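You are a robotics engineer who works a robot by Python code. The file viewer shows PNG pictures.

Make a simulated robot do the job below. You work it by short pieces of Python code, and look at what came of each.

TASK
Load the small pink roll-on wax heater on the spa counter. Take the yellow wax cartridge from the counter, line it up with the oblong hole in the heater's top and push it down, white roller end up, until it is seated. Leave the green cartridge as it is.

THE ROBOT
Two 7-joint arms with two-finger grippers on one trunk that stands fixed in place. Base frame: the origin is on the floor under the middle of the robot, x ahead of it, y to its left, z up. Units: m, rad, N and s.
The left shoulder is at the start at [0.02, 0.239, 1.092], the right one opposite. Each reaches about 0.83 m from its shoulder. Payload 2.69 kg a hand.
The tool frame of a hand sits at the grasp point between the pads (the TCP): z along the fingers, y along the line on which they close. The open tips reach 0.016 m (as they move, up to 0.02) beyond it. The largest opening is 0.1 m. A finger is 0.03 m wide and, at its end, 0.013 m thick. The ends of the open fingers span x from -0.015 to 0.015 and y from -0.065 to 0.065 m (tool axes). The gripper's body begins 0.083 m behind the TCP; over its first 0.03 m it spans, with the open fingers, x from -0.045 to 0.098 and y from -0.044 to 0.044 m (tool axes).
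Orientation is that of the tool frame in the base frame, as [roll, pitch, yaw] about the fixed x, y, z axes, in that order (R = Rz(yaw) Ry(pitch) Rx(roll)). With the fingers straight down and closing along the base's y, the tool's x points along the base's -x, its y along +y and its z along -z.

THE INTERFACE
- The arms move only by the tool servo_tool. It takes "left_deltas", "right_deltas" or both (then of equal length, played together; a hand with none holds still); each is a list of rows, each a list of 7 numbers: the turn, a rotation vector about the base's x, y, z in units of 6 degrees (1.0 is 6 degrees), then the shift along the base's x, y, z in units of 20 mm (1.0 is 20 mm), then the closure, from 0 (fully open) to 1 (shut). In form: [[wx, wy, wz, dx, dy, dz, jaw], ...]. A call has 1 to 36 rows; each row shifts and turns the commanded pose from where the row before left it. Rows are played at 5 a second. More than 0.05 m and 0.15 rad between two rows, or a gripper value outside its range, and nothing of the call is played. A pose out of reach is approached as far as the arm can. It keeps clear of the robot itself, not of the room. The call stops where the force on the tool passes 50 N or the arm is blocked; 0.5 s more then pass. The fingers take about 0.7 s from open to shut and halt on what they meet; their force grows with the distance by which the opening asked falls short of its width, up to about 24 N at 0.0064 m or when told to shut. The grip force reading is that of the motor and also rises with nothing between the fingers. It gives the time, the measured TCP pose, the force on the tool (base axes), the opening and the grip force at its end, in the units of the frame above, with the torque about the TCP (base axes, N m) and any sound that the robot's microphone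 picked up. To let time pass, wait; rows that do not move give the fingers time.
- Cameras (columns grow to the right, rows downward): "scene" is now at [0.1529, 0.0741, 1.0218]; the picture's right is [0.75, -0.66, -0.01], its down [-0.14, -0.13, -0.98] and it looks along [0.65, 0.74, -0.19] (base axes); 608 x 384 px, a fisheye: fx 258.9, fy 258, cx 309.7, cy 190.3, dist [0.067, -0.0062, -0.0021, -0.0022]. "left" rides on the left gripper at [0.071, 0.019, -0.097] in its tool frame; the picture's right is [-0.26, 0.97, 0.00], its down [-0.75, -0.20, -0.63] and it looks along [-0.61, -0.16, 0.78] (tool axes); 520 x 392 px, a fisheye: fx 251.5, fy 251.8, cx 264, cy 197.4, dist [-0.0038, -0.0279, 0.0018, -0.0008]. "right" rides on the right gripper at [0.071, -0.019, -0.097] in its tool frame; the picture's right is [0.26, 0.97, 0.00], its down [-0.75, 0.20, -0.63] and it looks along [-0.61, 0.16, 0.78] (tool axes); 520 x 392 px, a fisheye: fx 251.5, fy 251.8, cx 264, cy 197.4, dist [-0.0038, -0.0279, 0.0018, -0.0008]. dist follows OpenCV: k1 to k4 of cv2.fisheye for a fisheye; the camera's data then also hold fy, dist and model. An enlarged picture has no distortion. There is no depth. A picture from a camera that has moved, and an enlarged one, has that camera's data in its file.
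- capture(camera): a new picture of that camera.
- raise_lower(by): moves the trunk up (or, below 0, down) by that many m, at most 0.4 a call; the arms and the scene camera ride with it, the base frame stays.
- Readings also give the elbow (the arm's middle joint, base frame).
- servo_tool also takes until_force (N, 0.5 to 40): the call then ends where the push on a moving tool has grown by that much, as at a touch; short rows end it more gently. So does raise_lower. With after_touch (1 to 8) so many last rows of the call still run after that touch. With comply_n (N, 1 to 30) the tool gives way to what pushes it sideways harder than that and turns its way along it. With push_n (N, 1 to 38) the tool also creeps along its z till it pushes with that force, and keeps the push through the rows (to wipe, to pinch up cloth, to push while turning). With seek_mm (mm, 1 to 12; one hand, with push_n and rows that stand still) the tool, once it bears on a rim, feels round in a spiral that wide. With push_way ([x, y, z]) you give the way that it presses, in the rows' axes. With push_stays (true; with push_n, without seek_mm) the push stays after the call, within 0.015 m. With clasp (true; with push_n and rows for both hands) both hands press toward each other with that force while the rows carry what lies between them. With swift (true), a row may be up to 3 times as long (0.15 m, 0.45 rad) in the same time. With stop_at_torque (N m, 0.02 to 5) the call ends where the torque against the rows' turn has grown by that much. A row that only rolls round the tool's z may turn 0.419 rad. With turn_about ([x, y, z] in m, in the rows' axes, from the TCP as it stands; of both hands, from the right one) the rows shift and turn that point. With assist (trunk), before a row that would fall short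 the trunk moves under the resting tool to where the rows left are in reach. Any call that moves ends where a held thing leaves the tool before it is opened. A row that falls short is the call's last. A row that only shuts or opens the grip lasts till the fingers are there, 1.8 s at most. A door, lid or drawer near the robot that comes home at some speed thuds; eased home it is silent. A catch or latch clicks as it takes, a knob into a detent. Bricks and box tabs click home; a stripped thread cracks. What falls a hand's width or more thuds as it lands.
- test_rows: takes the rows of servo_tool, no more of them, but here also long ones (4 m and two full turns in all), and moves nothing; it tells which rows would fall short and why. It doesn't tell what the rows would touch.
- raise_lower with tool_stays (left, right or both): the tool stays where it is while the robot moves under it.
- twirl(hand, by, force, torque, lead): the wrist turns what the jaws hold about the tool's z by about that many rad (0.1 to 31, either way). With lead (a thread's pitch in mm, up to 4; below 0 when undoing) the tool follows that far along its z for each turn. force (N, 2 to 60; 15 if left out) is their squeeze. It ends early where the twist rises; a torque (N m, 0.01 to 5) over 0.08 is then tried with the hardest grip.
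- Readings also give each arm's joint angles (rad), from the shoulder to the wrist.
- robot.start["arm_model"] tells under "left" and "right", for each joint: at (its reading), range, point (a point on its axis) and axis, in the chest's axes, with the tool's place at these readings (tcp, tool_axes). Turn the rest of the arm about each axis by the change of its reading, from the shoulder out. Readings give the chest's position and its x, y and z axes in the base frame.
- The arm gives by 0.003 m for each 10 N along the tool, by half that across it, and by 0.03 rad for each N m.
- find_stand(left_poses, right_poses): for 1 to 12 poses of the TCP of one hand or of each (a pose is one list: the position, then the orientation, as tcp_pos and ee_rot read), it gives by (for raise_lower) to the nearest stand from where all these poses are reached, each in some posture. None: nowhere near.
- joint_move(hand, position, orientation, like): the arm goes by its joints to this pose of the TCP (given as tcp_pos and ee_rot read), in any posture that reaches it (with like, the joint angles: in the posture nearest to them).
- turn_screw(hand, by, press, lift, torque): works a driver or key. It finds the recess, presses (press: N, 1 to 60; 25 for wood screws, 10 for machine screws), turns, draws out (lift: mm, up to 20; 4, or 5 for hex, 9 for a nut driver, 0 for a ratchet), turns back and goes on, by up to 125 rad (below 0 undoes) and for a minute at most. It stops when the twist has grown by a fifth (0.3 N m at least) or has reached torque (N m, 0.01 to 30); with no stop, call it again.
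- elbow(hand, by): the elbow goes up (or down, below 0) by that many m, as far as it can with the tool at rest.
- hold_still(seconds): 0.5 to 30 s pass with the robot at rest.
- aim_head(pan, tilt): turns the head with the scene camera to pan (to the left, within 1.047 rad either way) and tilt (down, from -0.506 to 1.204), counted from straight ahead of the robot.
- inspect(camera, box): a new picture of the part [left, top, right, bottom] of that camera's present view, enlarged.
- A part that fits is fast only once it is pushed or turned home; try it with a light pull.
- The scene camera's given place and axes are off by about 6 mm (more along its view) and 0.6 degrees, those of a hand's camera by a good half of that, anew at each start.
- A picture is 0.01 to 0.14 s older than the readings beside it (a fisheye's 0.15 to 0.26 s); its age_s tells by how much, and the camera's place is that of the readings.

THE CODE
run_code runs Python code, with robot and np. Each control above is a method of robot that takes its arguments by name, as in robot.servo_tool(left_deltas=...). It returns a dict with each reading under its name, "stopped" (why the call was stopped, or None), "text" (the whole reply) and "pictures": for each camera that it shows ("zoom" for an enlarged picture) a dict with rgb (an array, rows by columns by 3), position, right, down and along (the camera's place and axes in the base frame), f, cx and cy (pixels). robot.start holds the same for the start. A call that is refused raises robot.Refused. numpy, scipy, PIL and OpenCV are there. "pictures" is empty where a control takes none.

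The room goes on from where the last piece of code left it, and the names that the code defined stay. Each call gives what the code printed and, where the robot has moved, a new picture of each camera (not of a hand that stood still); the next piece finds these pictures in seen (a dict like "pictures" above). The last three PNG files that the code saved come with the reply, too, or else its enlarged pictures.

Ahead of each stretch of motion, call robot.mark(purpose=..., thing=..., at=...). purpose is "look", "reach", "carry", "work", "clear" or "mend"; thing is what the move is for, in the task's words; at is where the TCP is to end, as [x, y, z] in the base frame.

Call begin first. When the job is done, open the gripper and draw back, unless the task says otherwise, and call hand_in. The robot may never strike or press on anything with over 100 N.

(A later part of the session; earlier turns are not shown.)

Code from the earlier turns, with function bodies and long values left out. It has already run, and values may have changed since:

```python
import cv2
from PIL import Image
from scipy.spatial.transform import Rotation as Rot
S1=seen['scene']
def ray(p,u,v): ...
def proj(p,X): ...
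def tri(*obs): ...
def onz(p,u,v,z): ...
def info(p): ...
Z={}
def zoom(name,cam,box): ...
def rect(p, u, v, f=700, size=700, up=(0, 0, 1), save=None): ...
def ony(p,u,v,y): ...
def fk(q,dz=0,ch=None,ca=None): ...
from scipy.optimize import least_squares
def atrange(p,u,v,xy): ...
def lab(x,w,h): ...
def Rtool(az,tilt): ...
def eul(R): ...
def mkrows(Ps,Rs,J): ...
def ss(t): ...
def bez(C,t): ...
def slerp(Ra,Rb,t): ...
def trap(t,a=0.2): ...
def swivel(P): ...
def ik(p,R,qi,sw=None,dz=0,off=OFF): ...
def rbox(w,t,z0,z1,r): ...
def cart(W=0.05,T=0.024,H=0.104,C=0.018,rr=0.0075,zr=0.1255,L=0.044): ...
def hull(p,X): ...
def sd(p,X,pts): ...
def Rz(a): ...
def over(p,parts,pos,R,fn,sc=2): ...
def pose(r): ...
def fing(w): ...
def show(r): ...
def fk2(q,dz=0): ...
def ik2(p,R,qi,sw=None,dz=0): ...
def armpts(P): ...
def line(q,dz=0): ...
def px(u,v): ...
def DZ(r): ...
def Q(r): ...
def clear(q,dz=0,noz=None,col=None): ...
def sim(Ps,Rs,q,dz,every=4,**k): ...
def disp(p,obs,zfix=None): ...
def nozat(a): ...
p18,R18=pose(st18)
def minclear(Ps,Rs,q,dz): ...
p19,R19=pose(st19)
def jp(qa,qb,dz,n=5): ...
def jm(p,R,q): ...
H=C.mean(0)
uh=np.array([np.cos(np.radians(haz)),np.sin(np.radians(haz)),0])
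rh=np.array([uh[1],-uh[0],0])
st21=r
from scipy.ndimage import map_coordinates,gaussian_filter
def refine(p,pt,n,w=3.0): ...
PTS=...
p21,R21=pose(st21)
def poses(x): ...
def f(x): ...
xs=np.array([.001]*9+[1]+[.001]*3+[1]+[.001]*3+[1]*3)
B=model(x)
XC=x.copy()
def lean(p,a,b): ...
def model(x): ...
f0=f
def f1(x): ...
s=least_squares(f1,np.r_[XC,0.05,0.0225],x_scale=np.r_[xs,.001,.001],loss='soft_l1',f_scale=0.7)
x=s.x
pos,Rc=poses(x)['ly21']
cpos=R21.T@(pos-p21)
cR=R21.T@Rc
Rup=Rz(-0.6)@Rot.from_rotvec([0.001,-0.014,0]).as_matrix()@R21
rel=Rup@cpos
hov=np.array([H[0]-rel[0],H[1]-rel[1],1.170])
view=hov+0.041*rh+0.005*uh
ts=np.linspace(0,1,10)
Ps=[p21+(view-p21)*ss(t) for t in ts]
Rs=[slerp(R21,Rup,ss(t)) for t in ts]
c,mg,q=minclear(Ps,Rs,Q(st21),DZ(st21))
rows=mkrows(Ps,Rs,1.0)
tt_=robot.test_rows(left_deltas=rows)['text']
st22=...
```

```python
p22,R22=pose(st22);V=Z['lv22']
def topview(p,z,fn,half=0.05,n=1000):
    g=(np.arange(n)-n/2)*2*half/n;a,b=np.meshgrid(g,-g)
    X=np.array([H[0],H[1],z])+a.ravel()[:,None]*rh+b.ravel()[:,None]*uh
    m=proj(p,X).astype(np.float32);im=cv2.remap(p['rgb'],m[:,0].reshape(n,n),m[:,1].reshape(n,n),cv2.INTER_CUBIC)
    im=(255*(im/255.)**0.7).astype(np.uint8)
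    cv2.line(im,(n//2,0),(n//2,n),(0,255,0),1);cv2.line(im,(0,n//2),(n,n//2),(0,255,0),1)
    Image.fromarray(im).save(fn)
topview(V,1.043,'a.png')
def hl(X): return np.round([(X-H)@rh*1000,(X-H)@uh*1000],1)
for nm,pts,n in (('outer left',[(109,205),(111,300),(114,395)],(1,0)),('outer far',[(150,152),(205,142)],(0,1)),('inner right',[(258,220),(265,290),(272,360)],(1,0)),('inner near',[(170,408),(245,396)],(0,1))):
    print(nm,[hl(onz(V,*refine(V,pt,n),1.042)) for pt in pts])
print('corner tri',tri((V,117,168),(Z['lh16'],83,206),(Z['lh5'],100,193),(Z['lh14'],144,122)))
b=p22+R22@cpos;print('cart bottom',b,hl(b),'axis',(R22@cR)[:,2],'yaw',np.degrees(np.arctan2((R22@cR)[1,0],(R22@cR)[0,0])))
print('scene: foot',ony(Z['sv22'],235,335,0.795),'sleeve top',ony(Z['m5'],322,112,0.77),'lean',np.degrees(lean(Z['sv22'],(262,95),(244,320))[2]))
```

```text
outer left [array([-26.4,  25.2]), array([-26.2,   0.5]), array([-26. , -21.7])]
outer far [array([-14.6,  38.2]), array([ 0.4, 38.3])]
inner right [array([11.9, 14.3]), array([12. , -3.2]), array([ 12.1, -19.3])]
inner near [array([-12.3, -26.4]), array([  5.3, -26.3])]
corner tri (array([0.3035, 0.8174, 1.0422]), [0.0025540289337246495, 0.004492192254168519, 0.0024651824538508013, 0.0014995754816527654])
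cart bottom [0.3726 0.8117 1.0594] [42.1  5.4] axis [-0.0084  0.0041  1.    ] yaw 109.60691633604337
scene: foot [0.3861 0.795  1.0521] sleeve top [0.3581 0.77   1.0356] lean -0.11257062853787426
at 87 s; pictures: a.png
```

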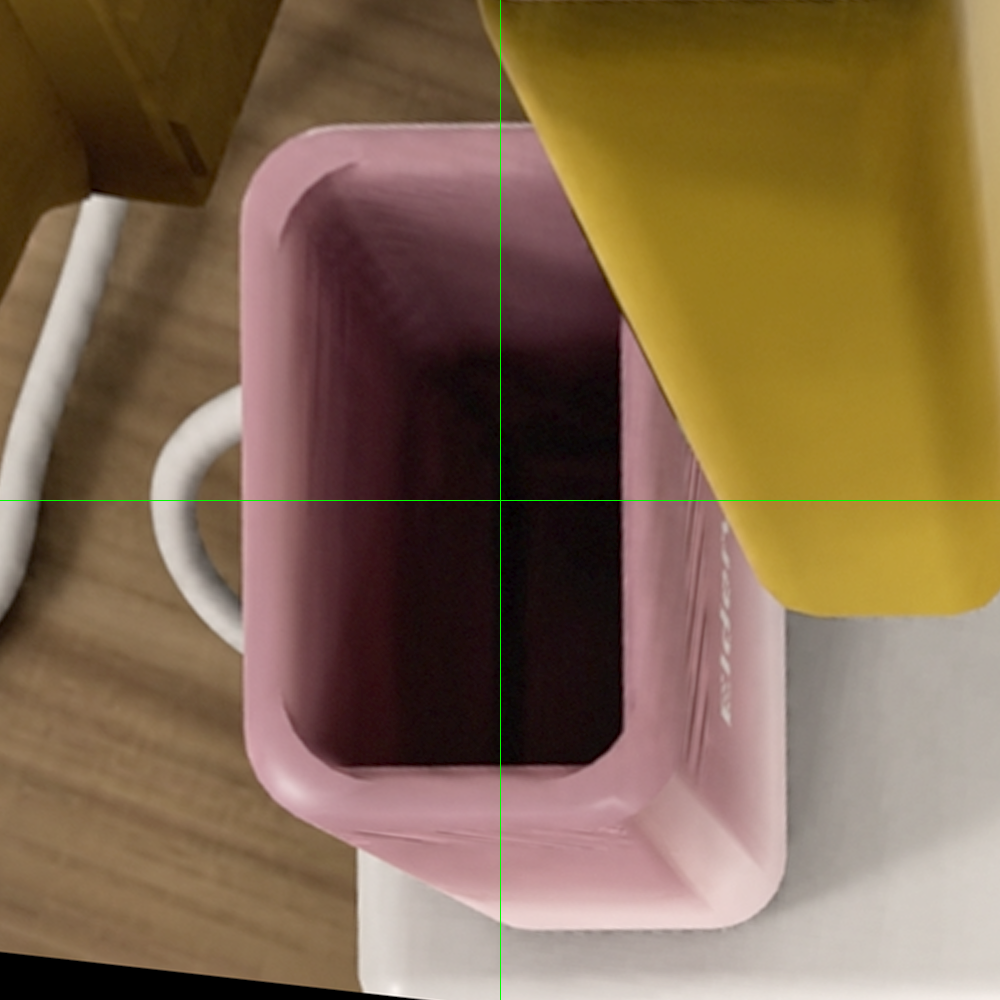

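```python
H2=H-0.0045*rh+0.003*uh
Rin=Rz(0.4)@Rot.from_rotvec([0.003,0.004,0]).as_matrix()@R22
hov=H2+[0,0,0.006]-Rin@cpos;print(hov,eul(Rin))
ts=np.linspace(0,1,8);Ps=[bez([p22,hov+[0,0,0.01],hov],ss(t)) for t in ts];Rs=[slerp(R22,Rin,ss(t)) for t in ts]
c,mg,q=minclear(Ps,Rs,Q(st22),DZ(st22));print(c,mg.min())
if c.min()>0.045:
    r=robot.servo_tool(left_deltas=mkrows(Ps,Rs,1.0));show(r);st23=r;print(line(Q(r),DZ(r)))
    p23,R23=pose(r);b=p23+R23@cpos;print('foot',b,hl(b),(R23@cR)[:,2])
    zoom('lv23','left',[240,200,340,305]);Image.fromarray(Z['lv23']['rgb']).save('b.png');topview(Z['lv23'],1.043,'a.png')
```

```text
[0.334  0.7836 1.1583] [ 3.1089 -1.2302  1.9446]
[0.059 0.048 0.158] 0.5344738043335705
stopped None
time: 88.8
left_tcp_pos: [0.3334, 0.783, 1.1603]
left_ee_rot: [3.105, -1.23, 1.949]
left_force: [0.9, 0.7, -0.8]
left_ft_torque: [-0.02, -0.01, 0.0]
left_width: 0.024
left_grasp_force: 23.0
left_joint angles: [1.806, 0.131, -1.689, 1.339, 0.674, -0.627, -2.379]
left_elbow: [0.3283, 0.3095, 1.1877]
left joints allow a turn about the tool's z of: [1.571, -5.585]
trunk travel left (down, up): [-0.338, 0.352]
chest position: [0.0197, 0.0007, 1.1101]
chest axes: [[0.9998, 0.0, -0.0174], [0.0, 1.0, -0.0002], [0.0174, 0.0002, 0.9998]]
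head pan, tilt: [0.801, -0.201]
swivel 4.150364574339575 wrist [0.3774 0.6019 1.2337]
tcp [0.333 0.783 1.159] el [0.347 0.309 1.182] sw 3 q [ 1.81  0.13 -1.69  1.34  0.67 -0.63 -2.38] clr [0.072, 0.048, 0.169]
foot [0.3291 0.7932 1.0513] [-5.1  2.6] [-0.0057  0.0008  1.    ]
at 89 s; pictures: scene, left, b.png, a.png
```

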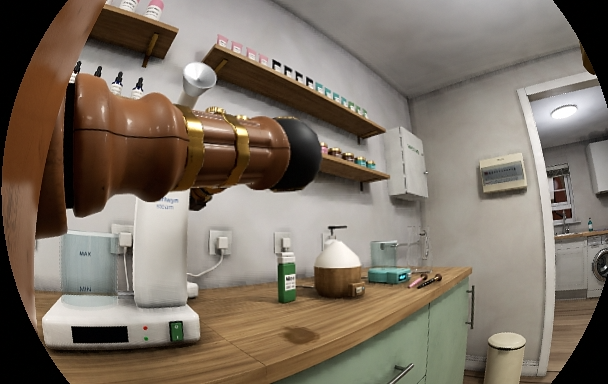

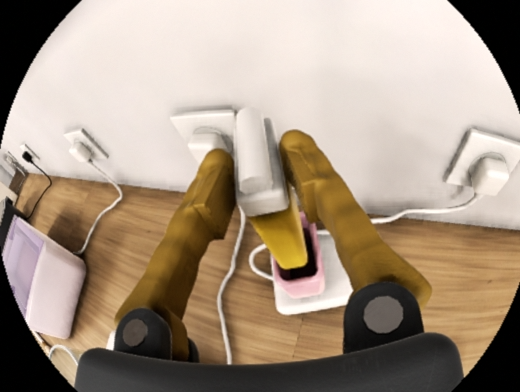

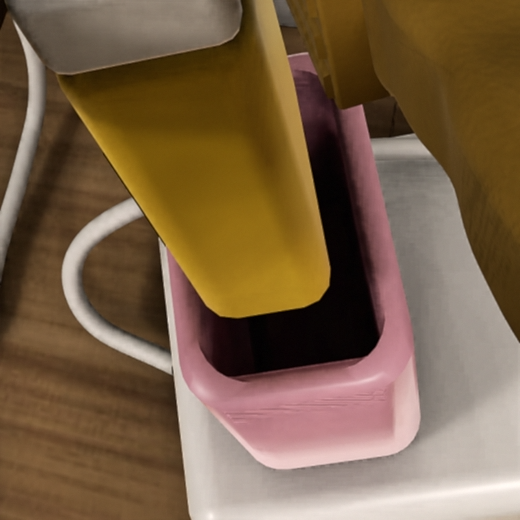

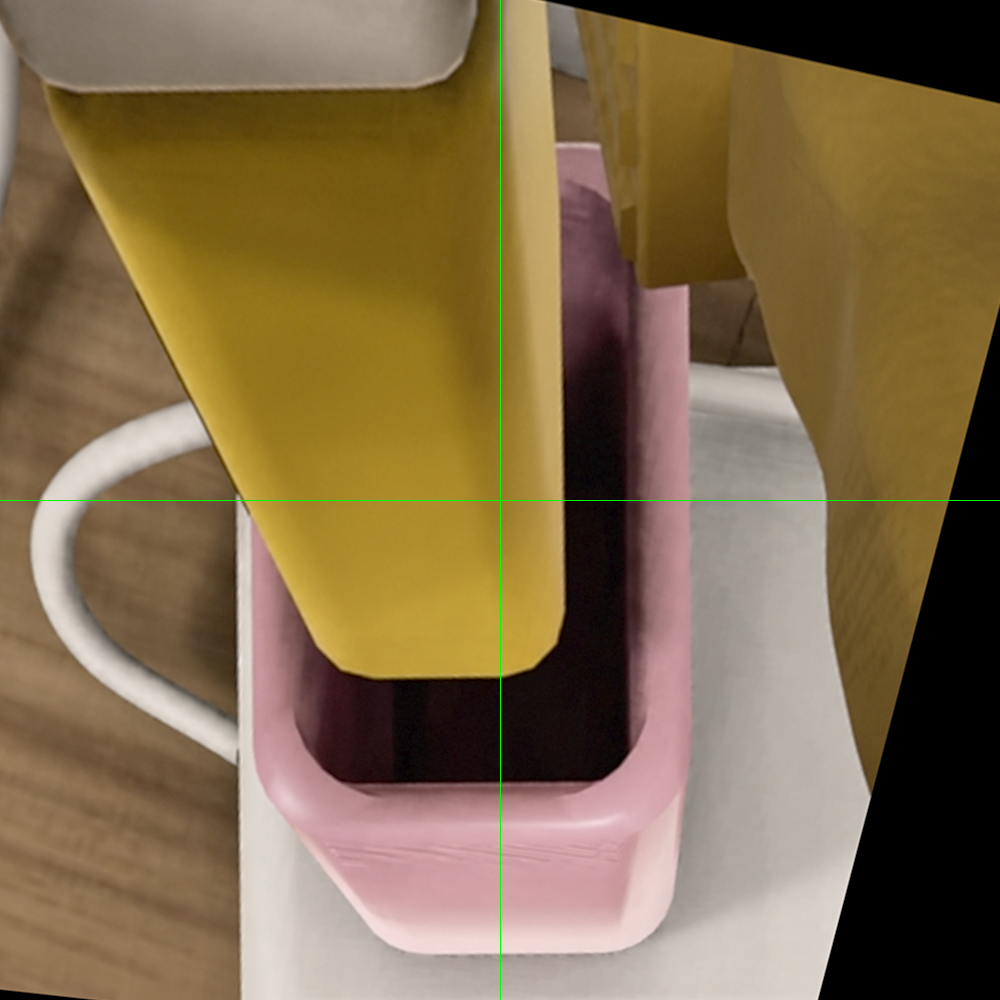

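```python
c0=p23+0.0022*rh-0.0015*uh
Ps=[p23]+[c0-[0,0,z] for z in np.linspace(0.003,0.040,10)]
Rs=[R23]+[Rot.from_rotvec([0,0.0,0]).as_matrix()@R23]*10
c,mg,q=minclear(Ps,Rs,Q(st23),DZ(st23));print(c,mg.min())
robot.mark(purpose='work',thing="yellow wax cartridge: push it down into the heater's hole",at=[float(c0[0]),float(c0[1]),1.07])
r=robot.servo_tool(left_deltas=mkrows(Ps,Rs,1.0),until_force=4);show(r);st24=r
p24,R24=pose(r);b=p24+R24@cpos;print('foot',b,hl(b),(R24@cR)[:,2])
zoom('lv24','left',[225,170,350,310])
```

```text
[0.071 0.048 0.157] 0.5229351725622008
stopped None
time: 91.3
left_tcp_pos: [0.3352, 0.7828, 1.1187]
left_ee_rot: [3.105, -1.23, 1.949]
left_force: [0.2, -0.4, -1.0]
left_ft_torque: [0.02, 0.0, 0.03]
left_width: 0.024
left_grasp_force: 22.6
left_joint angles: [1.742, 0.119, -1.637, 1.377, 0.679, -0.576, -2.323]
left_elbow: [0.3341, 0.3076, 1.1661]
left joints allow a turn about the tool's z of: [1.745, -5.585]
trunk travel left (down, up): [-0.338, 0.352]
chest position: [0.0197, 0.0008, 1.1101]
chest axes: [[0.9998, 0.0, -0.0174], [0.0, 1.0, -0.0002], [0.0174, 0.0002, 0.9998]]
head pan, tilt: [0.801, -0.201]
swivel 3.945677933533882 wrist [0.3803 0.6011 1.1937]
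foot [0.3309 0.793  1.0097] [-3.5  1.8] [-0.0057  0.0008  1.    ]
at 91 s; pictures: scene, left, 146_zoom.png
```

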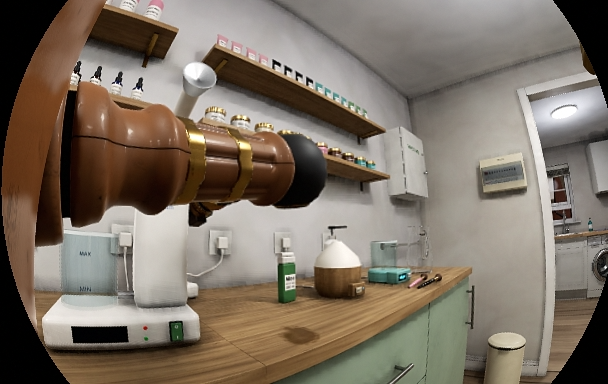

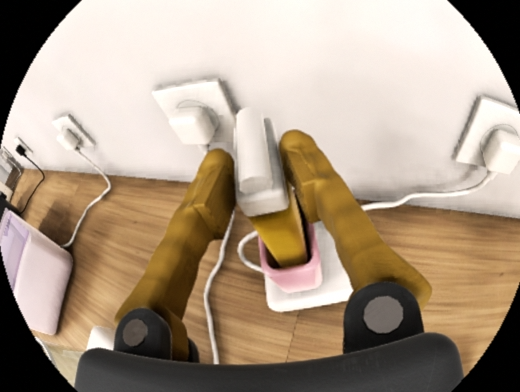

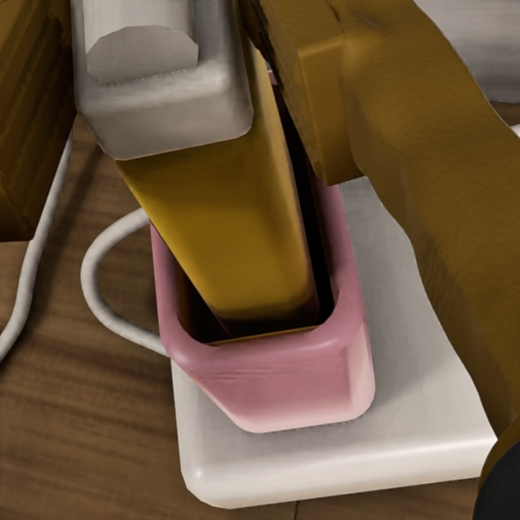

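```python
Ps=[p24+np.array([0,0,-0.058])*t+0.0004*rh*t for t in np.linspace(0,1,18)];Rs=[R24]*18
c,mg,q=minclear(Ps,Rs,Q(st24),DZ(st24));print(c,mg.min())
r=robot.servo_tool(left_deltas=mkrows(Ps,Rs,1.0),until_force=6);show(r);st25=r
p25,R25=pose(r);b=p25+R25@cpos;print('foot',b,hl(b),(R25@cR)[:,2])
zoom('lv25','left',[185,95,355,285])
```

```text
[0.086 0.048 0.147] 0.517799978515392
stopped stopped in row 16 (left hand): the force on the tool changed by as much as was asked; the commanded pose now lies on the row's line, as far along as the tool got
time: 95.0
left_tcp_pos: [0.3362, 0.7817, 1.0752]
left_ee_rot: [3.109, -1.24, 1.947]
left_force: [0.7, -0.2, 2.3]
left_ft_torque: [0.01, -0.05, 0.03]
left_width: 0.024
left_grasp_force: 22.8
left_joint angles: [1.646, 0.11, -1.602, 1.405, 0.721, -0.532, -2.272]
left_elbow: [0.3372, 0.3015, 1.1355]
left joints allow a turn about the tool's z of: [1.92, -5.411]
trunk travel left (down, up): [-0.338, 0.352]
chest position: [0.0195, 0.0004, 1.1106]
chest axes: [[0.9999, 0.0, -0.0172], [0.0, 1.0, 0.0002], [0.0172, -0.0002, 0.9999]]
head pan, tilt: [0.801, -0.201]
stopped in row 16 (left hand): the force on the tool changed by as much as was asked; the commanded pose now lies on the row's line, as far along as the tool got
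swivel 1.6348696196437749 wrist [0.3823 0.5993 1.1484]
foot [0.3314 0.7929 0.9663] [-3.1  1.5] [-0.0008 -0.008   1.    ]
at 95 s; pictures: scene, left, 149_zoom.png
```

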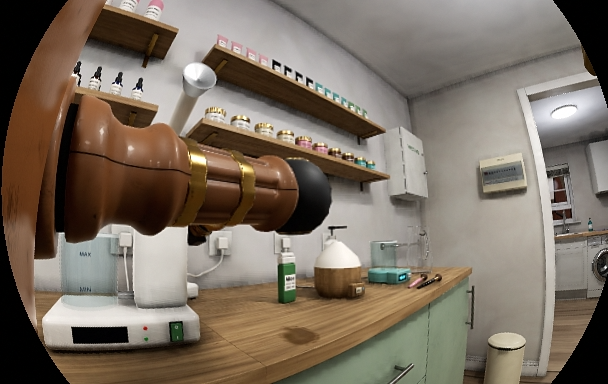

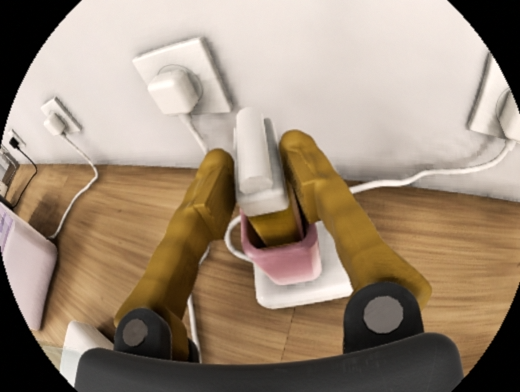

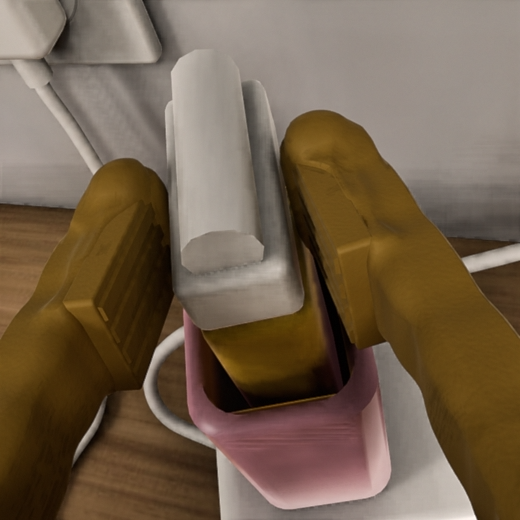

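```python
r=robot.servo_tool(left_deltas=[[0,0,0,0,0,0,1.0]]*5,push_n=15,push_way=[0,0,-1]);show(r);st26=r
p26,R26=pose(r);b=p26+R26@cpos;print('foot',b,hl(b),(R26@cR)[:,2])
zoom('lv26','left',[185,95,355,285])
Image.fromarray(np.concatenate([Z['lv25']['rgb'],Z['lv26']['rgb']],1)).save('a.png')
```

```text
stopped None
time: 96.1
left_tcp_pos: [0.3361, 0.7819, 1.0751]
left_ee_rot: [3.107, -1.242, 1.948]
left_force: [-0.8, 0.8, 13.9]
left_mean force: [-0.28, 0.53, 9.61]
left_ft_torque: [-0.11, 0.02, 0.03]
left_width: 0.024
left_grasp_force: 22.6
left_joint angles: [1.642, 0.113, -1.6, 1.401, 0.717, -0.529, -2.265]
left_elbow: [0.3358, 0.3051, 1.1352]
left joints allow a turn about the tool's z of: [1.92, -5.411]
trunk travel left (down, up): [-0.338, 0.352]
chest position: [0.0181, -0.0011, 1.1107]
chest axes: [[0.9999, 0.0, -0.0166], [0.0, 1.0, 0.0013], [0.0166, -0.0013, 0.9999]]
head pan, tilt: [0.801, -0.201]
swivel 1.543259323124515 wrist [0.3811 0.5987 1.1473]
foot [0.3313 0.7933 0.9662] [-3.  2.] [-0.0007 -0.0101  0.9999]
at 96 s; pictures: scene, a.png
```

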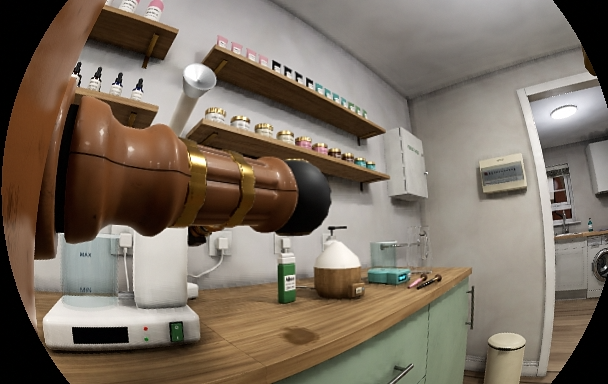

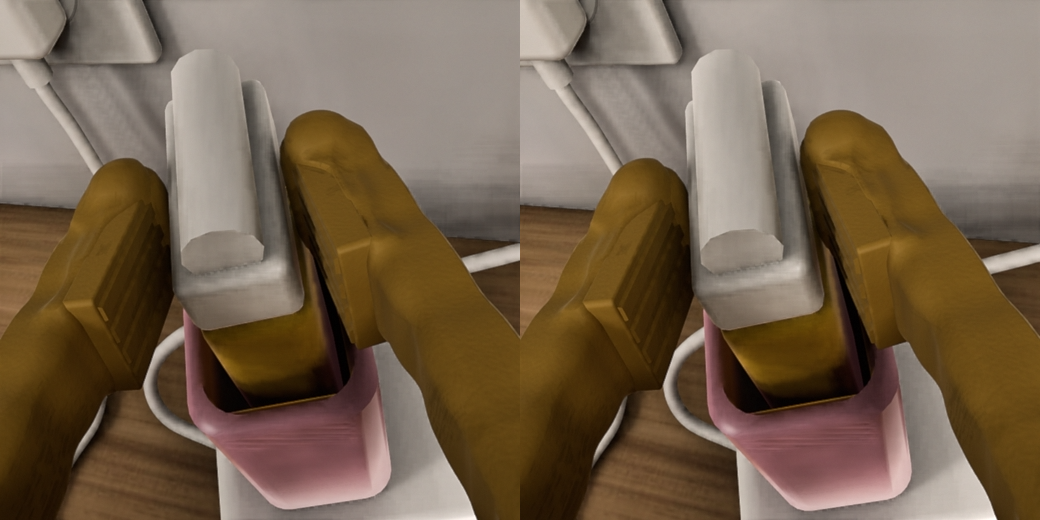

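```python
Hc2=H-0.0036*rh+0.002*uh;outs=[]
for k,c in (('lv22',H2),('lv23',H-0.00285*rh+0.0011*uh)):
    im=cv2.GaussianBlur(Z[k]['rgb'],(0,0),1.2).astype(float)
    im=(255*np.clip(im/70,0,1)**0.55).astype(np.uint8);im=cv2.resize(im,None,fx=1.8,fy=1.8,interpolation=cv2.INTER_CUBIC)
    for a in(-1,1):
        for b_ in(-1,1):
            u_=proj(Z[k],c+a*0.016*rh+b_*0.029*uh-[0,0,0.077])[0]*1.8;cv2.circle(im,(int(u_[0]),int(u_[1])),4,(0,255,0),1)
    outs.append(im)
Image.fromarray(np.concatenate(outs,1)).save('a.png')
print('sleeve top/bottom (head)',ony(Z['h1'],315,109,0.765),ony(Z['h1'],295,327,0.765))
print(robot.capture(camera='left')['text'])
```

```text
sleeve top/bottom (head) [0.3539 0.765  1.0372] [0.3535 0.765  0.9524]
taken
at 96 s; pictures: a.png
```

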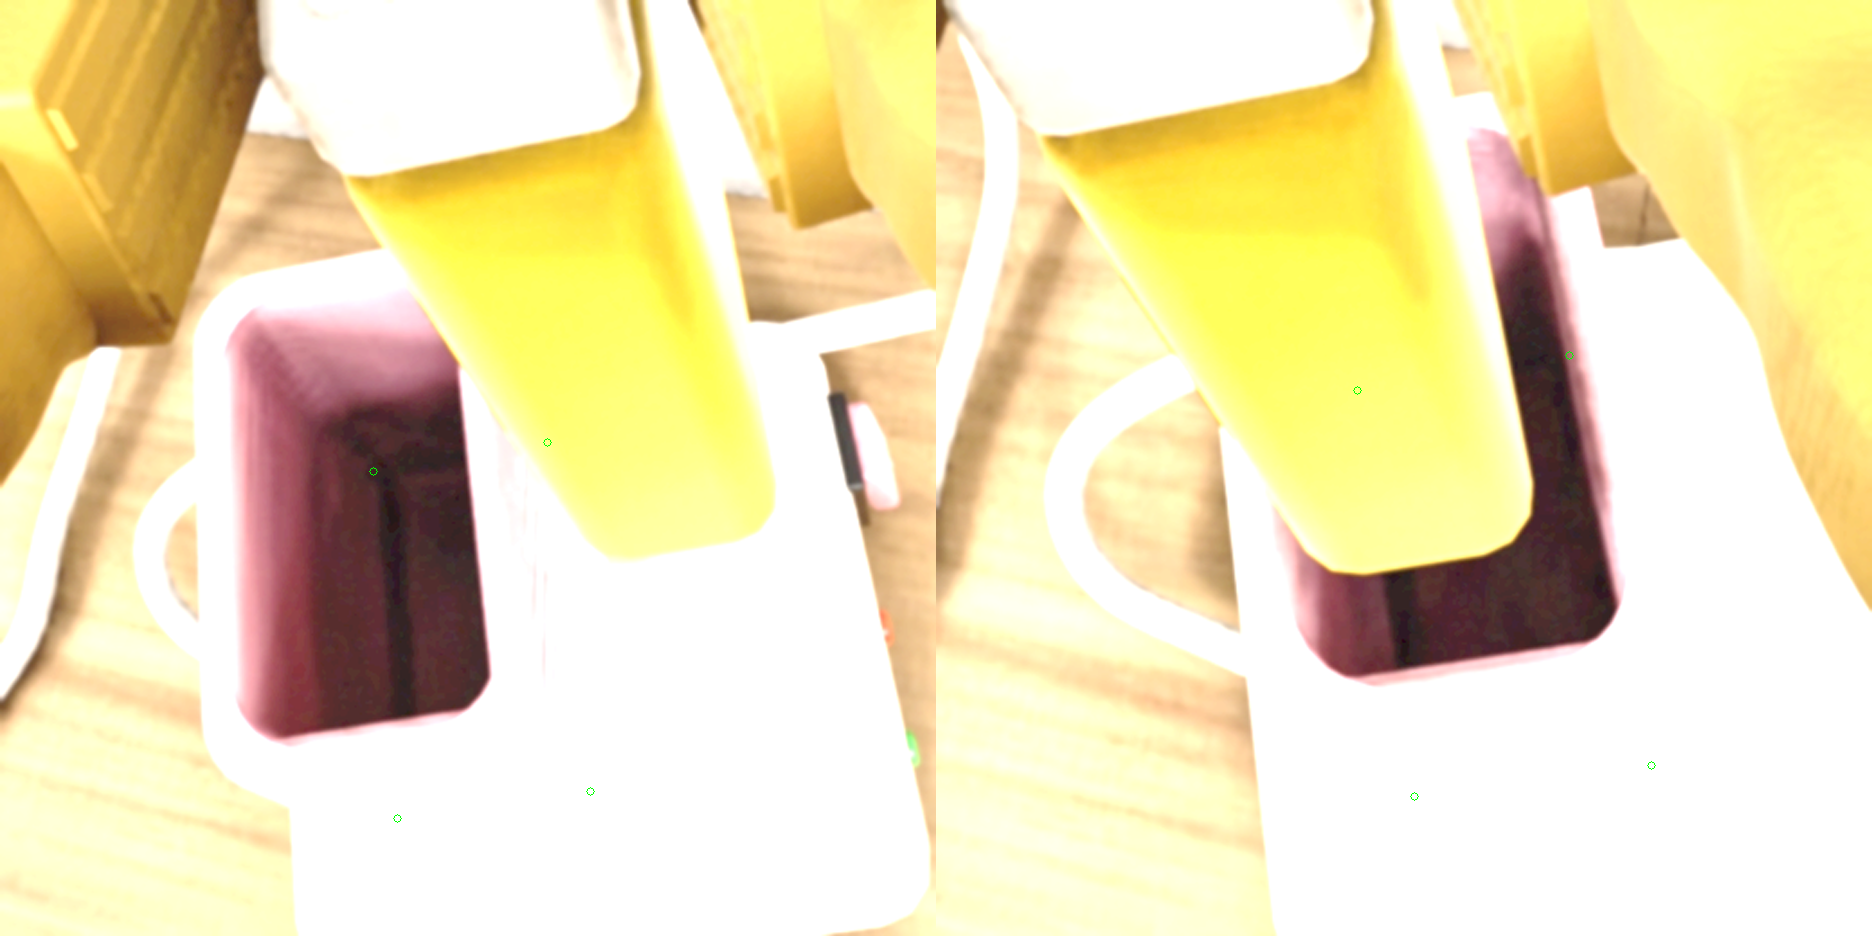

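```python
fin=np.array([0.40,0.655,1.15])
ts=np.linspace(0,1,12)
Ps=[p26]*3+[bez([p26,p26-0.10*R26[:,2],fin],ss(t)) for t in ts];Rs=[R26]*len(Ps)
J=[1,0.7,0.5,0.3]+[0.3]*4+[0.2,0.1]+[0]*5
c,mg,q=minclear(Ps,Rs,Q(st26),DZ(st26));print(c,mg,line(q,DZ(st26)))
rows=mkrows(Ps,Rs,J);tt_=robot.test_rows(left_deltas=rows)['text'];print(tt_)
if 'every row' in tt_ and c.min()>0.045 and mg.min()>0.2:
    robot.mark(purpose='clear',thing='yellow wax cartridge',at=[float(v) for v in fin])
    r=robot.servo_tool(left_deltas=rows);show(r);st27=r;print(line(Q(r),DZ(r)))
    zoom('lf27','left',[205,105,345,255]);zoom('sf27','scene',[125,285,215,355]);zoom('gf27','scene',[258,244,318,310])
```

```text
[0.108 0.05  0.148] [1.2618 0.1932 0.8241 0.9884 2.1465 1.2006 0.7336] tcp [0.4   0.655 1.15 ] el [0.358 0.2   1.153] sw -4 q [ 1.71 -0.21 -1.74  1.48  0.61 -0.81 -2.23] clr [0.122, 0.089, 0.207]
every row is in reach
at 96 s; pictures: scene
```

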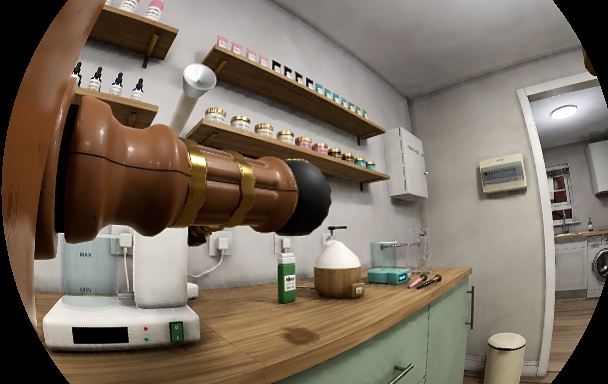

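```python
fin=np.array([0.40,0.67,1.165])
Ps=[p26]*3+[bez([p26,p26-0.10*R26[:,2],fin],ss(t)) for t in ts];Rs=[R26]*len(Ps)
c,mg,q=minclear(Ps,Rs,Q(st26),DZ(st26));print(c,mg,line(q,DZ(st26)))
rows=mkrows(Ps,Rs,J);tt_=robot.test_rows(left_deltas=rows)['text'];print(tt_)
if 'every row' in tt_ and c.min()>0.045 and mg.min()>0.2:
    robot.mark(purpose='clear',thing='yellow wax cartridge',at=[float(v) for v in fin])
    r=robot.servo_tool(left_deltas=rows);show(r);st27=r;print(line(Q(r),DZ(r)))
    zoom('lf27','left',[205,105,345,255]);zoom('sf27','scene',[125,285,215,355]);zoom('gf27','scene',[258,244,318,310])
```

```text
[0.108 0.05  0.148] [1.2326 0.2437 0.8155 1.0065 2.1465 1.1891 0.7335] tcp [0.4   0.67  1.165] el [0.358 0.216 1.163] sw -4 q [ 1.73 -0.16 -1.75  1.43  0.61 -0.82 -2.25] clr [0.12, 0.09, 0.212]
every row is in reach
stopped None
time: 101.3
left_tcp_pos: [0.3984, 0.6714, 1.1583]
left_ee_rot: [3.108, -1.234, 1.943]
left_force: [-0.3, -0.7, 0.2]
left_ft_torque: [0.01, -0.01, 0.04]
left_width: 0.0996
left_grasp_force: 0.1
left_joint angles: [1.742, -0.164, -1.721, 1.44, 0.59, -0.799, -2.232]
left_elbow: [0.3366, 0.2133, 1.172]
left joints allow a turn about the tool's z of: [1.745, -5.411]
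trunk travel left (down, up): [-0.338, 0.352]
chest position: [0.019, 0.0001, 1.1114]
chest axes: [[0.9999, 0.0, -0.0173], [0.0, 1.0, 0.0], [0.0173, 0.0, 0.9999]]
head pan, tilt: [0.801, -0.201]
swivel -1.6836066111660892 wrist [0.4427 0.488  1.2336]
tcp [0.4   0.67  1.158] el [0.357 0.214 1.165] sw -2 q [ 1.74 -0.16 -1.72  1.44  0.59 -0.8  -2.23] clr [0.121, 0.089, 0.209]
at 101 s; pictures: scene, left, 159_zoom.png, 160_zoom.png, 161_zoom.png
```

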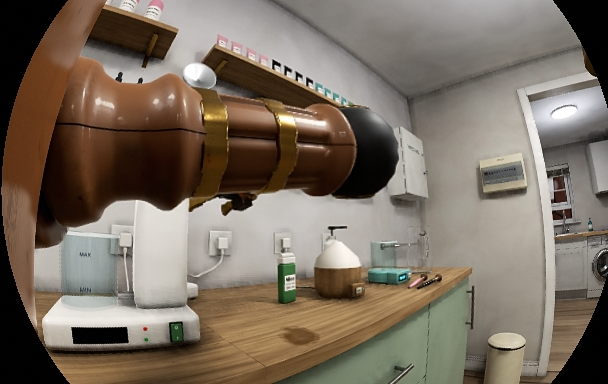

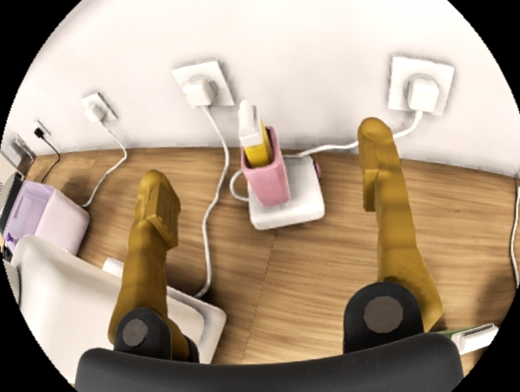

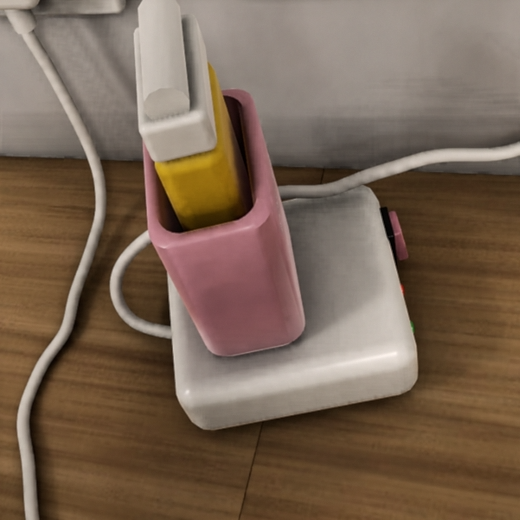

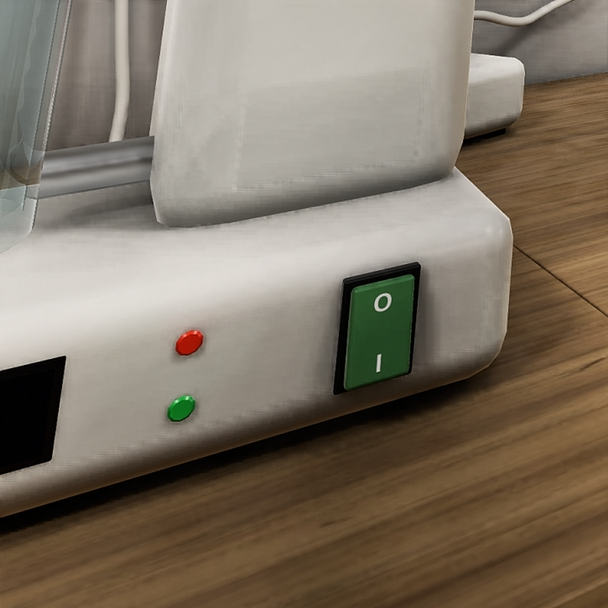

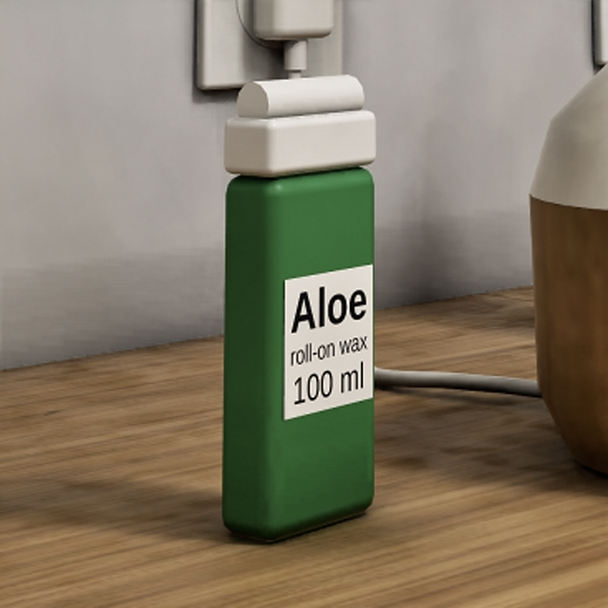

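```python
a=onz(S1,*px(573,703),0.9355);b=onz(Z['sf27'],378,330,0.9355);print('steamer switch',a,b,np.linalg.norm(a-b))
a=onz(Z['noz'],336,320,1.2866);b=onz(seen['scene'],200,76,1.2866);print('nozzle',a,b,np.linalg.norm(a-b))
a=onz(Z['gs'],270,543,0.91);b=onz(Z['gf27'],271,542,0.91);print('green',a,b,np.linalg.norm(a-b))
```

```text
steamer switch [0.2488 0.4792 0.9355] [0.2546 0.4532 0.9355] 0.026613235661586524
nozzle [0.2354 0.3768 1.2866] [0.2386 0.36   1.2866] 0.01713358342024724
green [0.5667 0.5916 0.91  ] [0.5643 0.5889 0.91  ] 0.0036309359359401622
at 101 s; pictures: none, as the robot has not moved
```

Request:
hand_in()

```text
Handed in.
```

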